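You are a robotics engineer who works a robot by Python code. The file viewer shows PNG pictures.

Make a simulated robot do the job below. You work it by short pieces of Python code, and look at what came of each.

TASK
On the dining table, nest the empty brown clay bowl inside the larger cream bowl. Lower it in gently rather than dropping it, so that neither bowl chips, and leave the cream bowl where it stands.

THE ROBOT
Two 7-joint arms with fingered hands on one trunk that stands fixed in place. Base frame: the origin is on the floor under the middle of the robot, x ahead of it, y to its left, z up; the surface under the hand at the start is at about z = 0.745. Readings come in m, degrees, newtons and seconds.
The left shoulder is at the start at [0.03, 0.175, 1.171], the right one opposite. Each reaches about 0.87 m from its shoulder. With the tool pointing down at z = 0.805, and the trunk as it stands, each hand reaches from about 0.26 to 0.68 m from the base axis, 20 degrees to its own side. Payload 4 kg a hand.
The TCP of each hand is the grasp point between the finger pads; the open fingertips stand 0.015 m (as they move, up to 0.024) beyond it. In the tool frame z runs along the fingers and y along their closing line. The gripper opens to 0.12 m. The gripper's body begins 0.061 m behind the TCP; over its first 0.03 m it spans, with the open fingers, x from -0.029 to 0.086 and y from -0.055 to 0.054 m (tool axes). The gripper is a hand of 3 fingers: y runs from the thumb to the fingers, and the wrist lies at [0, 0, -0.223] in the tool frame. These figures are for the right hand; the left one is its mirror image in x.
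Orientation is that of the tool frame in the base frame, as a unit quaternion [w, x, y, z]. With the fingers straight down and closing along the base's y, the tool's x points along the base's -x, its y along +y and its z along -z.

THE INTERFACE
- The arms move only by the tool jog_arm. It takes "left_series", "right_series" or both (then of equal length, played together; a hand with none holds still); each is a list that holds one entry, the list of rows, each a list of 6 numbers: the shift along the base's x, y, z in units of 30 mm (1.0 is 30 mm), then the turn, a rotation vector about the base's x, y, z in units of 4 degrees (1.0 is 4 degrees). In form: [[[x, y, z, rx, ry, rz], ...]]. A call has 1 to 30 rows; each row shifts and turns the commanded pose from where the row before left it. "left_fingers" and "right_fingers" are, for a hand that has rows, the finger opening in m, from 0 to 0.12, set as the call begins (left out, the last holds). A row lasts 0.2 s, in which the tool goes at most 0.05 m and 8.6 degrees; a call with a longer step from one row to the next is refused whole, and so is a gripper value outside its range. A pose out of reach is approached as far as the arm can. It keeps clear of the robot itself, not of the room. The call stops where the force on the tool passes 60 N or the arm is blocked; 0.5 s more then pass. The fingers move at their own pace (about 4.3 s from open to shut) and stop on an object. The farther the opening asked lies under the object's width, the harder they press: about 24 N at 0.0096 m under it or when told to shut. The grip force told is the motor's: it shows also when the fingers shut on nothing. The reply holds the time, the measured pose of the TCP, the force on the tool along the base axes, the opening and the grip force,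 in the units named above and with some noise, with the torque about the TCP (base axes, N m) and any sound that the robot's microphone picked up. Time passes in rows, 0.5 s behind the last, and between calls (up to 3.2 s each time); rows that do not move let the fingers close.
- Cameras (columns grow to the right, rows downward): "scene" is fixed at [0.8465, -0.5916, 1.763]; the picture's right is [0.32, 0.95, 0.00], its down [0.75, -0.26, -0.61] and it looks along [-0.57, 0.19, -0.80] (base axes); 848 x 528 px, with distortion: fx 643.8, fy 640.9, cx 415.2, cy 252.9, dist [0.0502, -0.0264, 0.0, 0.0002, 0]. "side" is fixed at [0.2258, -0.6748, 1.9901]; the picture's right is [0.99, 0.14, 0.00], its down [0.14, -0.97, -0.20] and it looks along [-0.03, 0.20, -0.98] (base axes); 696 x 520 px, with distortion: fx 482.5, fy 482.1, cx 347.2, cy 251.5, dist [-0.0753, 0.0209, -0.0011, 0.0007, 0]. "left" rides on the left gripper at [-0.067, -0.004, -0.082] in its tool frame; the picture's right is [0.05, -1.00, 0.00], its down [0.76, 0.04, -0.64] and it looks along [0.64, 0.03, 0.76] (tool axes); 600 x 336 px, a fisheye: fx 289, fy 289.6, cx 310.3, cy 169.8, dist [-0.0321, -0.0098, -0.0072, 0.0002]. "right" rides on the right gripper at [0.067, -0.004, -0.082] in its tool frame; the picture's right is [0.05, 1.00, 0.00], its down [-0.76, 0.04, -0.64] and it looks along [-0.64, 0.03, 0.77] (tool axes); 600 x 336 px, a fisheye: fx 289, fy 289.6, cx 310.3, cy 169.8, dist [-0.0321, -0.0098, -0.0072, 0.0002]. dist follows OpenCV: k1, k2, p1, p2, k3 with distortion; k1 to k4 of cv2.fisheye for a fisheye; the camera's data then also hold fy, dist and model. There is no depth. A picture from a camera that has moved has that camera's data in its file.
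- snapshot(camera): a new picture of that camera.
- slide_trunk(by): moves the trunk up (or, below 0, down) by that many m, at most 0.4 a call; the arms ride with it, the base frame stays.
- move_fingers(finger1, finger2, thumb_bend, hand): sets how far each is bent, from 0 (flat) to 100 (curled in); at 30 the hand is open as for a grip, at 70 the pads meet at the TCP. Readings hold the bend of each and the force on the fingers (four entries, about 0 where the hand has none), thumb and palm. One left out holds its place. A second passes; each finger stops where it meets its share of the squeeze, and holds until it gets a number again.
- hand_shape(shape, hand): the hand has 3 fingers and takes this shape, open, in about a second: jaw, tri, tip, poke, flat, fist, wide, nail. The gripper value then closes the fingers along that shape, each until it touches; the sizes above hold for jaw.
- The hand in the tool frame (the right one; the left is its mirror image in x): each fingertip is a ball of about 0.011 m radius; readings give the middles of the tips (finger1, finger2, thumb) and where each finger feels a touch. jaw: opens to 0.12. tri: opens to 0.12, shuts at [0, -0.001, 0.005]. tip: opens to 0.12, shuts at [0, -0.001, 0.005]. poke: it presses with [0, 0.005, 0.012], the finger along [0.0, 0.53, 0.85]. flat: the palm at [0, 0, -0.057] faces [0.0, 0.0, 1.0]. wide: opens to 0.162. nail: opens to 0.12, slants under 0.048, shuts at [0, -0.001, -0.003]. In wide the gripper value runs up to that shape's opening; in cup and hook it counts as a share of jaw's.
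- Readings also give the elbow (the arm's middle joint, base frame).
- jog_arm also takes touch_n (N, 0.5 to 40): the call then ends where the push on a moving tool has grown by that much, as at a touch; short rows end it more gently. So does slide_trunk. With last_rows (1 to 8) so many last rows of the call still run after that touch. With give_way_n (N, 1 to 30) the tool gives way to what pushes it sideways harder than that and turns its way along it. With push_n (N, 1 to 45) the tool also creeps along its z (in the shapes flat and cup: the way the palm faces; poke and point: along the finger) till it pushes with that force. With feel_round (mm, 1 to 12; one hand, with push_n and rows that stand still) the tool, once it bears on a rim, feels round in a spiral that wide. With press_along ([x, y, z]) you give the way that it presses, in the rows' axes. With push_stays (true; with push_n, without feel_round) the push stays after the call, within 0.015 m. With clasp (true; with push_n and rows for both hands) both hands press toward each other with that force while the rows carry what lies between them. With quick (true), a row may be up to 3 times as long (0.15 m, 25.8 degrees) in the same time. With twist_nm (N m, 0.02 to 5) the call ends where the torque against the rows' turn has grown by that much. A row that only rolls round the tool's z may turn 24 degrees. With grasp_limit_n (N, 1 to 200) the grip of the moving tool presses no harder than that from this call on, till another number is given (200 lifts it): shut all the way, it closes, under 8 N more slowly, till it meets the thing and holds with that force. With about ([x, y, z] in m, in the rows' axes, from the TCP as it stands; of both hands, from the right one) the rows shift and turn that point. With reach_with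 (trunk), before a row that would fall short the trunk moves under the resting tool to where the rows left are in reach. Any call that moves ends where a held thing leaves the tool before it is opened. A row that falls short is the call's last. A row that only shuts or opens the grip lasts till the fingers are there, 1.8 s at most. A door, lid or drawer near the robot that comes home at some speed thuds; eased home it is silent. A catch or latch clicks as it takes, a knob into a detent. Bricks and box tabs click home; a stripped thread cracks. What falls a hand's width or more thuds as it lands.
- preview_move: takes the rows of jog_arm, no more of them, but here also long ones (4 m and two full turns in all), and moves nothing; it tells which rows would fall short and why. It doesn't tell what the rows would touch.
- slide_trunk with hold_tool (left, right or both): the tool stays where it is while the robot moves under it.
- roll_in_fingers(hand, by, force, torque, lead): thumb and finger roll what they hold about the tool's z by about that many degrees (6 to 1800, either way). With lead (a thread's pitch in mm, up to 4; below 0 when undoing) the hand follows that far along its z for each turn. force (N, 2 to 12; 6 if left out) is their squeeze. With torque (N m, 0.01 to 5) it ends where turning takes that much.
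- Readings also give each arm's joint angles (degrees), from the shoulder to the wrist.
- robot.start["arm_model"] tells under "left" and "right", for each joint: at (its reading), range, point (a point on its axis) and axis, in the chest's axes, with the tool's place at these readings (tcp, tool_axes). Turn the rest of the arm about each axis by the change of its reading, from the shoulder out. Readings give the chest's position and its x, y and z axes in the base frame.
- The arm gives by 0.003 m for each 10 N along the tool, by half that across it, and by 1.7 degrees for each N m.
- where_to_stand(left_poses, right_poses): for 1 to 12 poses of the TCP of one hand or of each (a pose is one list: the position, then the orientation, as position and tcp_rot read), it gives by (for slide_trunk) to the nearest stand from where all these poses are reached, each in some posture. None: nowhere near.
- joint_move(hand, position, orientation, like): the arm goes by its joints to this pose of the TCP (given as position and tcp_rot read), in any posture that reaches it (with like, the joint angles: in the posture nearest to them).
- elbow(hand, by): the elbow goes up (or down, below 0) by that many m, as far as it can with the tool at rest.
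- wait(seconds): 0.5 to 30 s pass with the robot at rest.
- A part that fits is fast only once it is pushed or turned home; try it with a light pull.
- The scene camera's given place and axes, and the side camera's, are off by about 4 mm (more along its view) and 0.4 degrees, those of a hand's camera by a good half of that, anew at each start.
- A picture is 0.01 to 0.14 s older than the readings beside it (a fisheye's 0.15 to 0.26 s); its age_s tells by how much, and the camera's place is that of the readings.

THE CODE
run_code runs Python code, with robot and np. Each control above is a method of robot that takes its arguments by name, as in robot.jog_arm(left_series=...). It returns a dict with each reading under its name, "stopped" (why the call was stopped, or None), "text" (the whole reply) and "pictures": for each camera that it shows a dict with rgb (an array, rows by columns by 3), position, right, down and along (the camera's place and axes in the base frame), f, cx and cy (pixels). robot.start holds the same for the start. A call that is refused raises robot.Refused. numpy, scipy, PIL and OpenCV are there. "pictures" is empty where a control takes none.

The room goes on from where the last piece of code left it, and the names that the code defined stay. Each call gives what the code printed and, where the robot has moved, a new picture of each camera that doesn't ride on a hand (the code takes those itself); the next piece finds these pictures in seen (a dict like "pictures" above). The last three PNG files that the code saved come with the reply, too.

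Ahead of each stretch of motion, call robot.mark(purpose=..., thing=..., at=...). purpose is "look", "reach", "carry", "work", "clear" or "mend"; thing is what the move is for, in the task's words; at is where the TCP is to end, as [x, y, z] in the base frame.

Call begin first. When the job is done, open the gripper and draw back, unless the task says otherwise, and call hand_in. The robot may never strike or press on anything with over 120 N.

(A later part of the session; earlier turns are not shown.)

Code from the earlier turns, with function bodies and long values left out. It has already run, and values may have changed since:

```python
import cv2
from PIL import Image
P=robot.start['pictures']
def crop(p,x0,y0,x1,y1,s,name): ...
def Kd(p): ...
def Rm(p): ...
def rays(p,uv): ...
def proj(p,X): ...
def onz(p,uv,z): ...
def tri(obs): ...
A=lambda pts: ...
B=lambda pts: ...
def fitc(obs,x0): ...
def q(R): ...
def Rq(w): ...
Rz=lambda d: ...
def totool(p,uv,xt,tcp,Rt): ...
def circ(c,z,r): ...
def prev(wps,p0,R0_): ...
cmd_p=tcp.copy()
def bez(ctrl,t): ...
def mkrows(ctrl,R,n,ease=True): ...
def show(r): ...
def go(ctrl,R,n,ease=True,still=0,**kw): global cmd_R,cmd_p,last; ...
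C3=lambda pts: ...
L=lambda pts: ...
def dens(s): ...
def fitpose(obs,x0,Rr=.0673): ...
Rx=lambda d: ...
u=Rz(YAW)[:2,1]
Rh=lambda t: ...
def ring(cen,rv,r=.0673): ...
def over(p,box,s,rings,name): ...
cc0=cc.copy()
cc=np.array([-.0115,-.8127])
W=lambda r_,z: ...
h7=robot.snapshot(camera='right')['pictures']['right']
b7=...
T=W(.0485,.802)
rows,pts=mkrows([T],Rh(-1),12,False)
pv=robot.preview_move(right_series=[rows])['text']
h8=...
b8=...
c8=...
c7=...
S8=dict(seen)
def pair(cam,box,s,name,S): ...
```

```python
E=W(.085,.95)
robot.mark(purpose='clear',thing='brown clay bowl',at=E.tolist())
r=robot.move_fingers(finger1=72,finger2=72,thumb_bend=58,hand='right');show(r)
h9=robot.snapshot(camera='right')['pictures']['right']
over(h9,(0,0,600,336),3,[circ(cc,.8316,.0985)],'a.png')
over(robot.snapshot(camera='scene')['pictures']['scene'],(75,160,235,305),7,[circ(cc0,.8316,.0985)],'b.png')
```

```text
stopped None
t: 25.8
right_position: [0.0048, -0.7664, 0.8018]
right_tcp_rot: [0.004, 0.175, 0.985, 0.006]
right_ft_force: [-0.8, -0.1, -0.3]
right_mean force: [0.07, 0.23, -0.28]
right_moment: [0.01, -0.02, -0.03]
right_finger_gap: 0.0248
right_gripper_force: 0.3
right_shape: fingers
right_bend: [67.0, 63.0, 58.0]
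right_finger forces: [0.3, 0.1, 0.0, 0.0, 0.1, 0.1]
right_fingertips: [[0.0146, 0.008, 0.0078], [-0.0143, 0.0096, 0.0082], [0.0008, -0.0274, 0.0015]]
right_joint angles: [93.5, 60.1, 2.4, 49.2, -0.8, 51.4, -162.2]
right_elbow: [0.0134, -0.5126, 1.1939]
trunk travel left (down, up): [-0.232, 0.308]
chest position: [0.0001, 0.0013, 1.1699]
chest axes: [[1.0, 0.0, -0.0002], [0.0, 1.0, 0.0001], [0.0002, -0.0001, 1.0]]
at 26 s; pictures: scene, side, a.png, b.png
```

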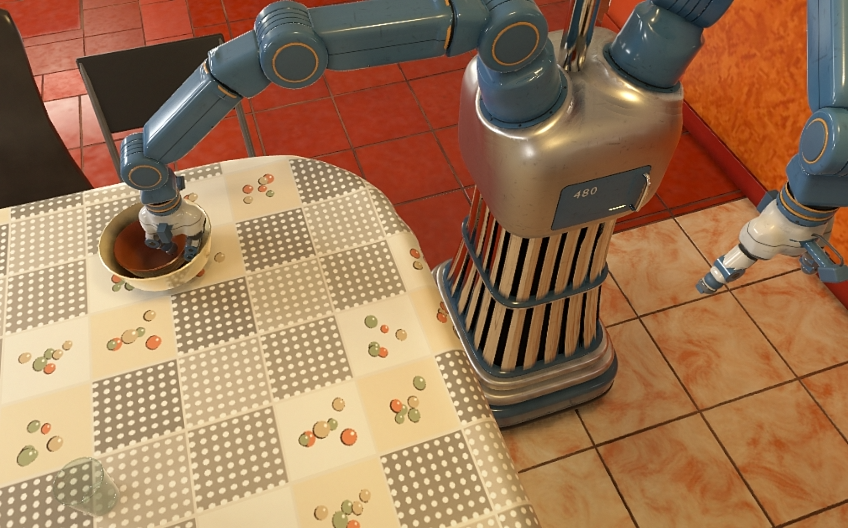

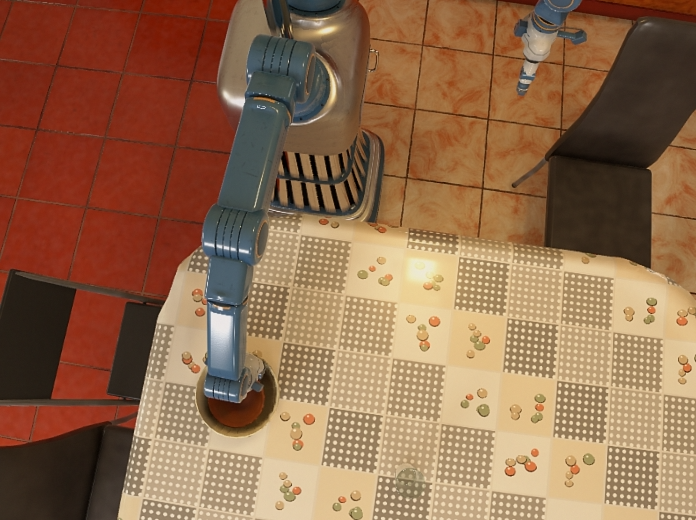

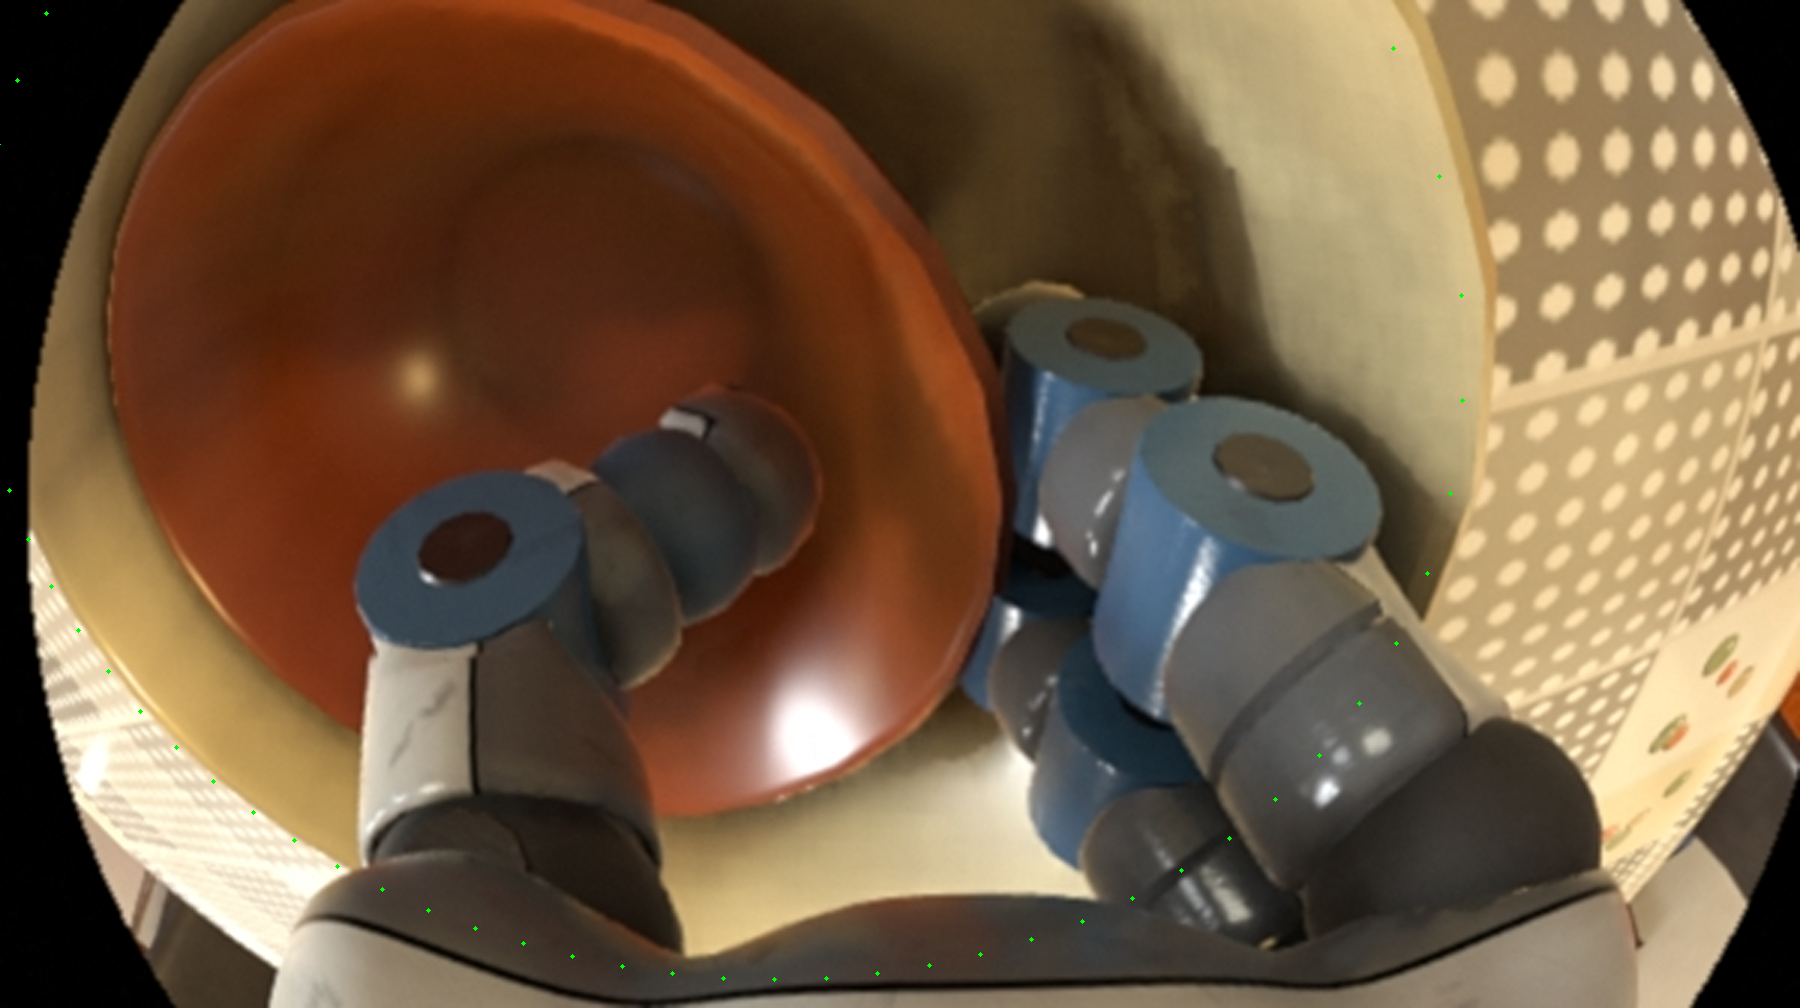

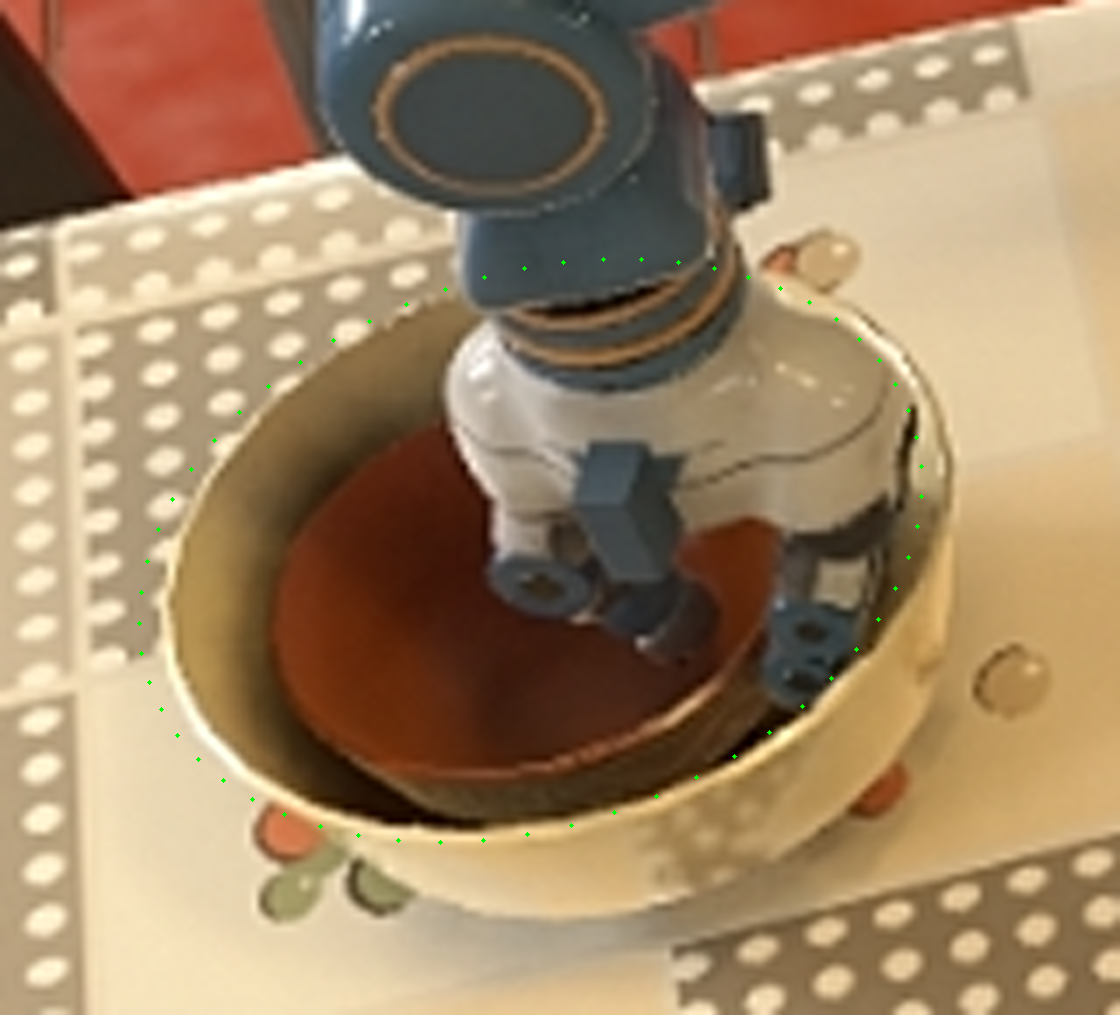

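```python
E=W(.14,1.0)
robot.mark(purpose='clear',thing='brown clay bowl',at=E.tolist())
dz=np.array([2,3,4,5,6,8,10,12,14])*1e-3
dr=np.array([.5,.9,1.3,1.6,1.9,2.2,1.6,1.2,1.5])*1e-3
rows=[[float(a*u[0]/.03),float(a*u[1]/.03),float(b/.03),0.,0.,0.] for a,b in zip(dr,dz)]
r=robot.jog_arm(right_series=[rows]);show(r)
cmd_p=cmd_p+np.r_[dr.sum()*u,dz.sum()]
if not r['stopped'] and r['right_ft_force'][2]>-1.8:
    r=go([W(.07,.94),E],Rh(0),10,right_fingers=.12)
h10=robot.snapshot(camera='right')['pictures']['right']
Image.fromarray(h10['rgb']).resize((1200,672),Image.BICUBIC).save('a.png')
over(robot.snapshot(camera='scene')['pictures']['scene'],(75,160,235,305),7,[circ(cc0,.8316,.0985)],'b.png')
over(robot.snapshot(camera='side')['pictures']['side'],(175,335,295,455),8,[circ(cc0,.8316,.0985)],'c.png')
```

```text
stopped None
t: 28.1
right_position: [0.0089, -0.7534, 0.868]
right_tcp_rot: [0.004, 0.175, 0.985, 0.006]
right_ft_force: [0.0, 0.1, -0.3]
right_moment: [-0.01, 0.0, 0.01]
right_finger_gap: 0.0257
right_gripper_force: 0.0
right_shape: fingers
right_bend: [72.0, 63.0, 57.0]
right_finger forces: [0.0, 0.1, 0.1, 0.1, 0.0, 0.0]
right_fingertips: [[0.0156, 0.005, 0.0056], [-0.0155, 0.0104, 0.0081], [-0.0004, -0.0316, 0.0041]]
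right_joint angles: [93.7, 48.5, 2.8, 61.3, -1.0, 50.9, -161.7]
right_elbow: [0.0144, -0.4976, 1.2599]
right joints allow a turn about the tool's z of: [360.0, -30.0]
trunk travel left (down, up): [-0.232, 0.308]
chest position: [0.0001, 0.0012, 1.1699]
chest axes: [[1.0, 0.0, -0.0002], [0.0, 1.0, 0.0001], [0.0002, -0.0001, 1.0]]
stopped None
t: 30.5
right_position: [0.0354, -0.6805, 1.001]
right_tcp_rot: [0.004, 0.175, 0.985, 0.002]
right_ft_force: [0.6, 0.6, 0.4]
right_moment: [0.02, 0.0, 0.01]
right_finger_gap: 0.1196
right_gripper_force: 0.1
right_shape: jaw
right_bend: [30.0, 29.0, 28.0]
right_finger forces: [0.0, 0.1, 0.1, 0.0, 0.0, 0.0]
right_fingertips: [[0.0146, 0.0697, 0.0048], [-0.015, 0.0697, 0.0054], [-0.0005, -0.0718, 0.003]]
right_joint angles: [92.0, 21.6, 3.3, 88.5, -1.3, 49.9, -158.4]
right_elbow: [0.0286, -0.4233, 1.3964]
right joints allow a turn about the tool's z of: [360.0, -20.0]
trunk travel left (down, up): [-0.232, 0.308]
chest position: [0.0002, 0.0012, 1.1699]
chest axes: [[1.0, 0.0, -0.0002], [0.0, 1.0, 0.0002], [0.0002, -0.0002, 1.0]]
at 30 s; pictures: scene, side, a.png, b.png, c.png
```

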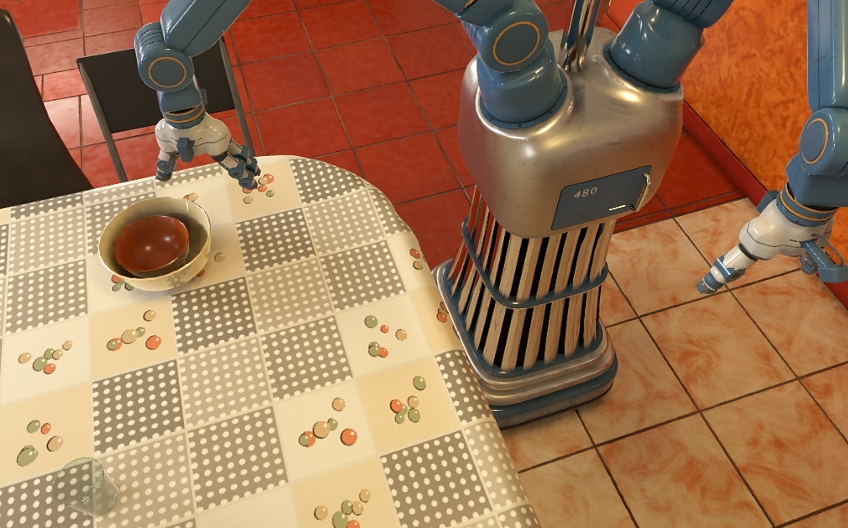

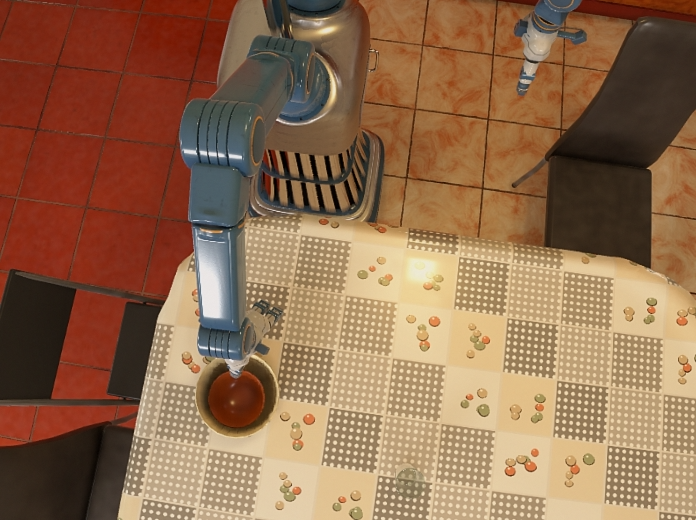

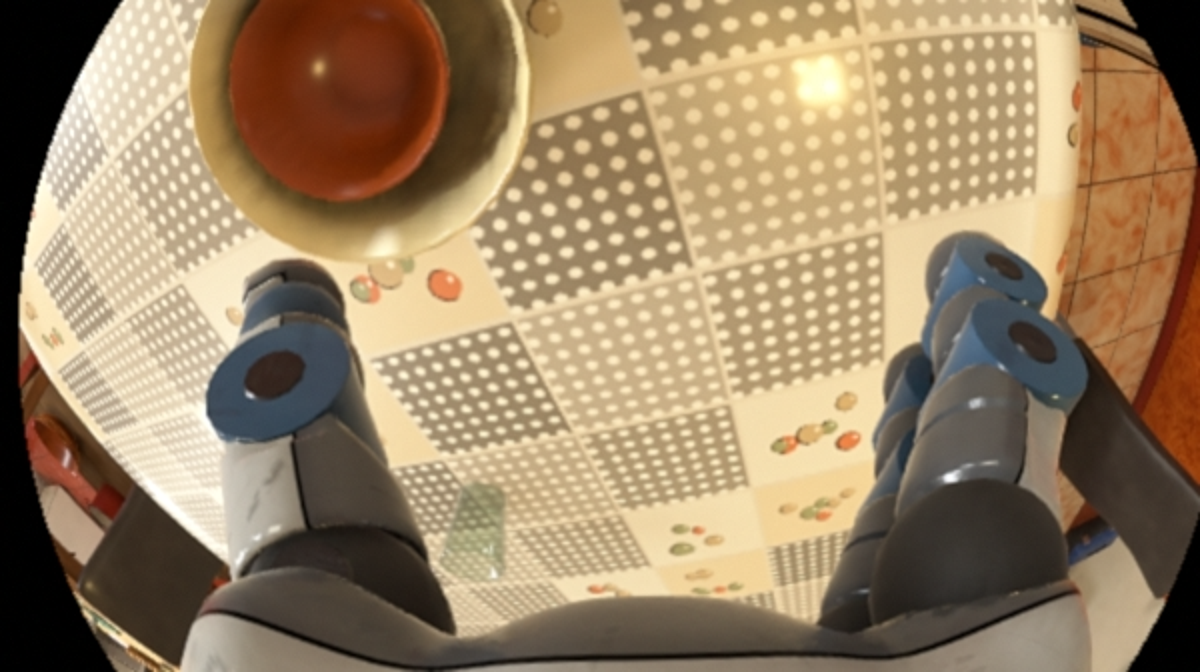

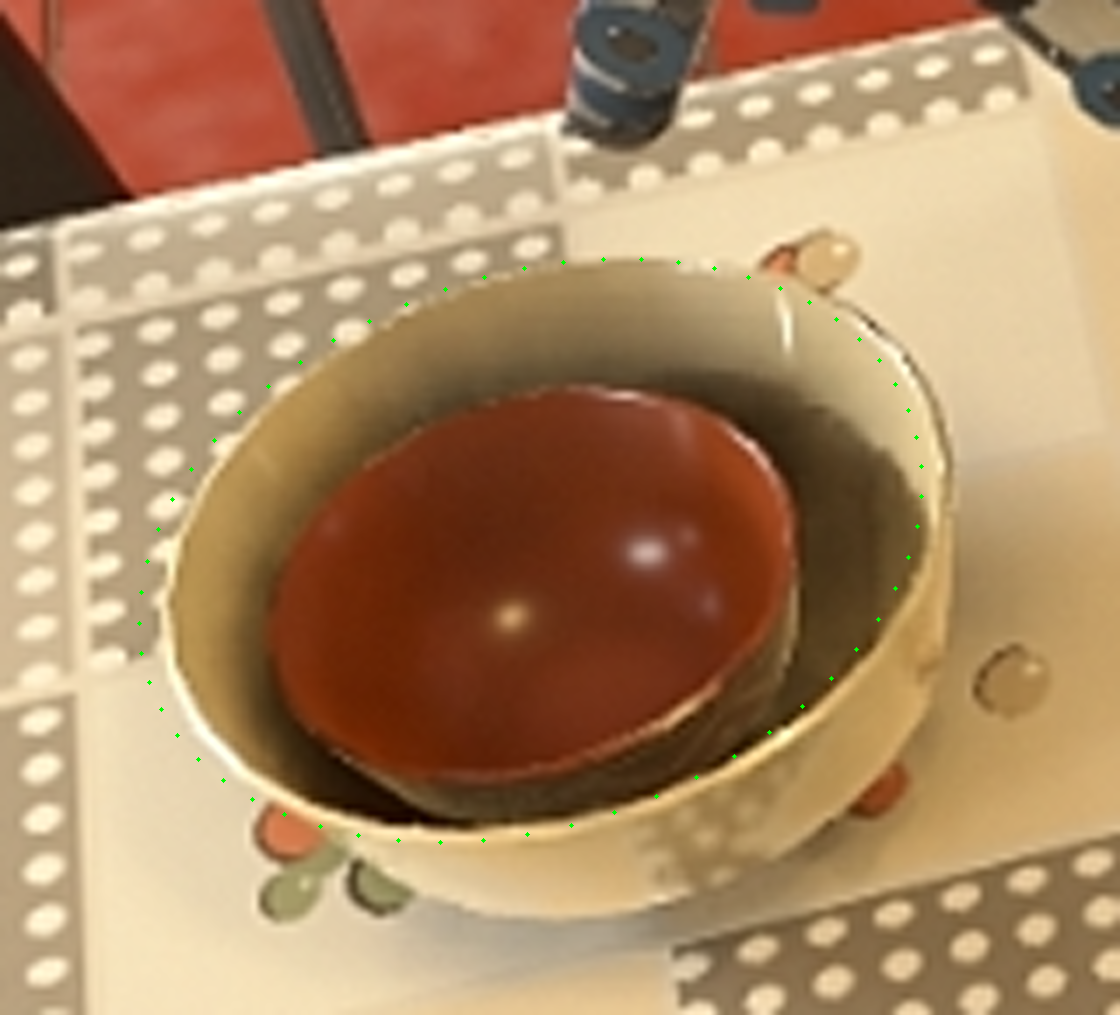

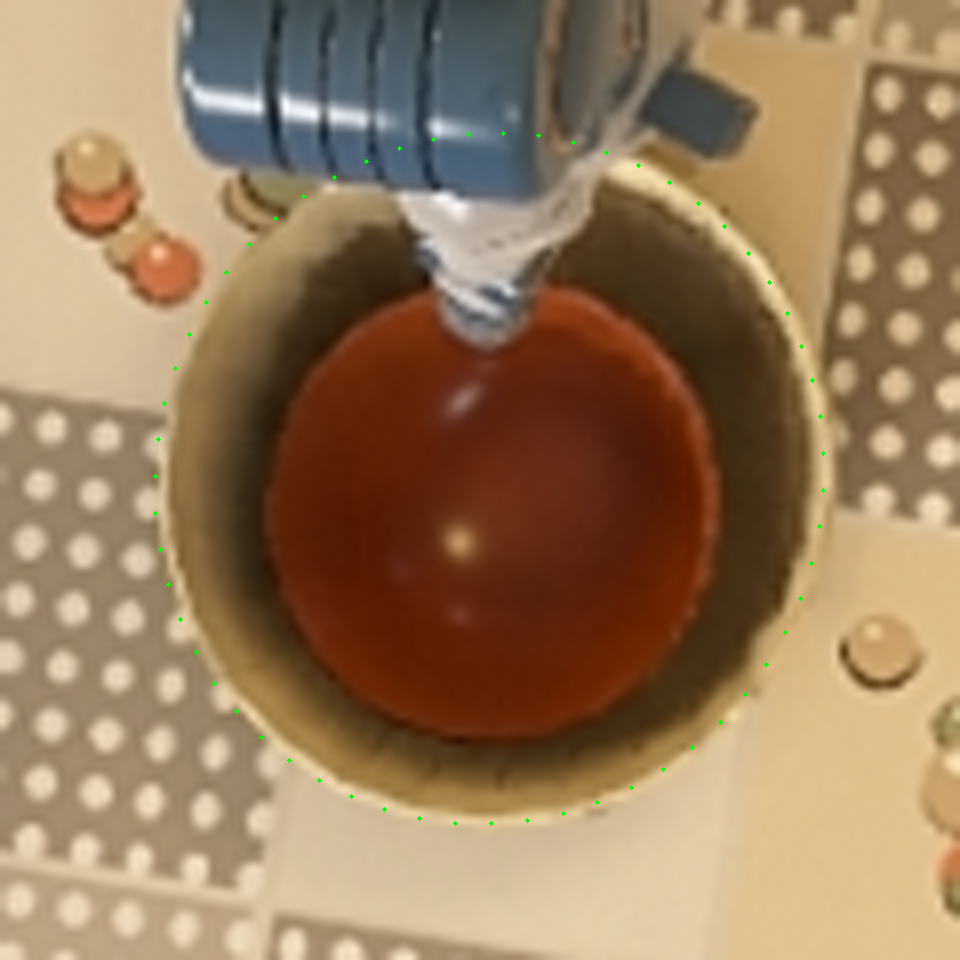

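Request:
hand_in()

```text
Handed in.
```

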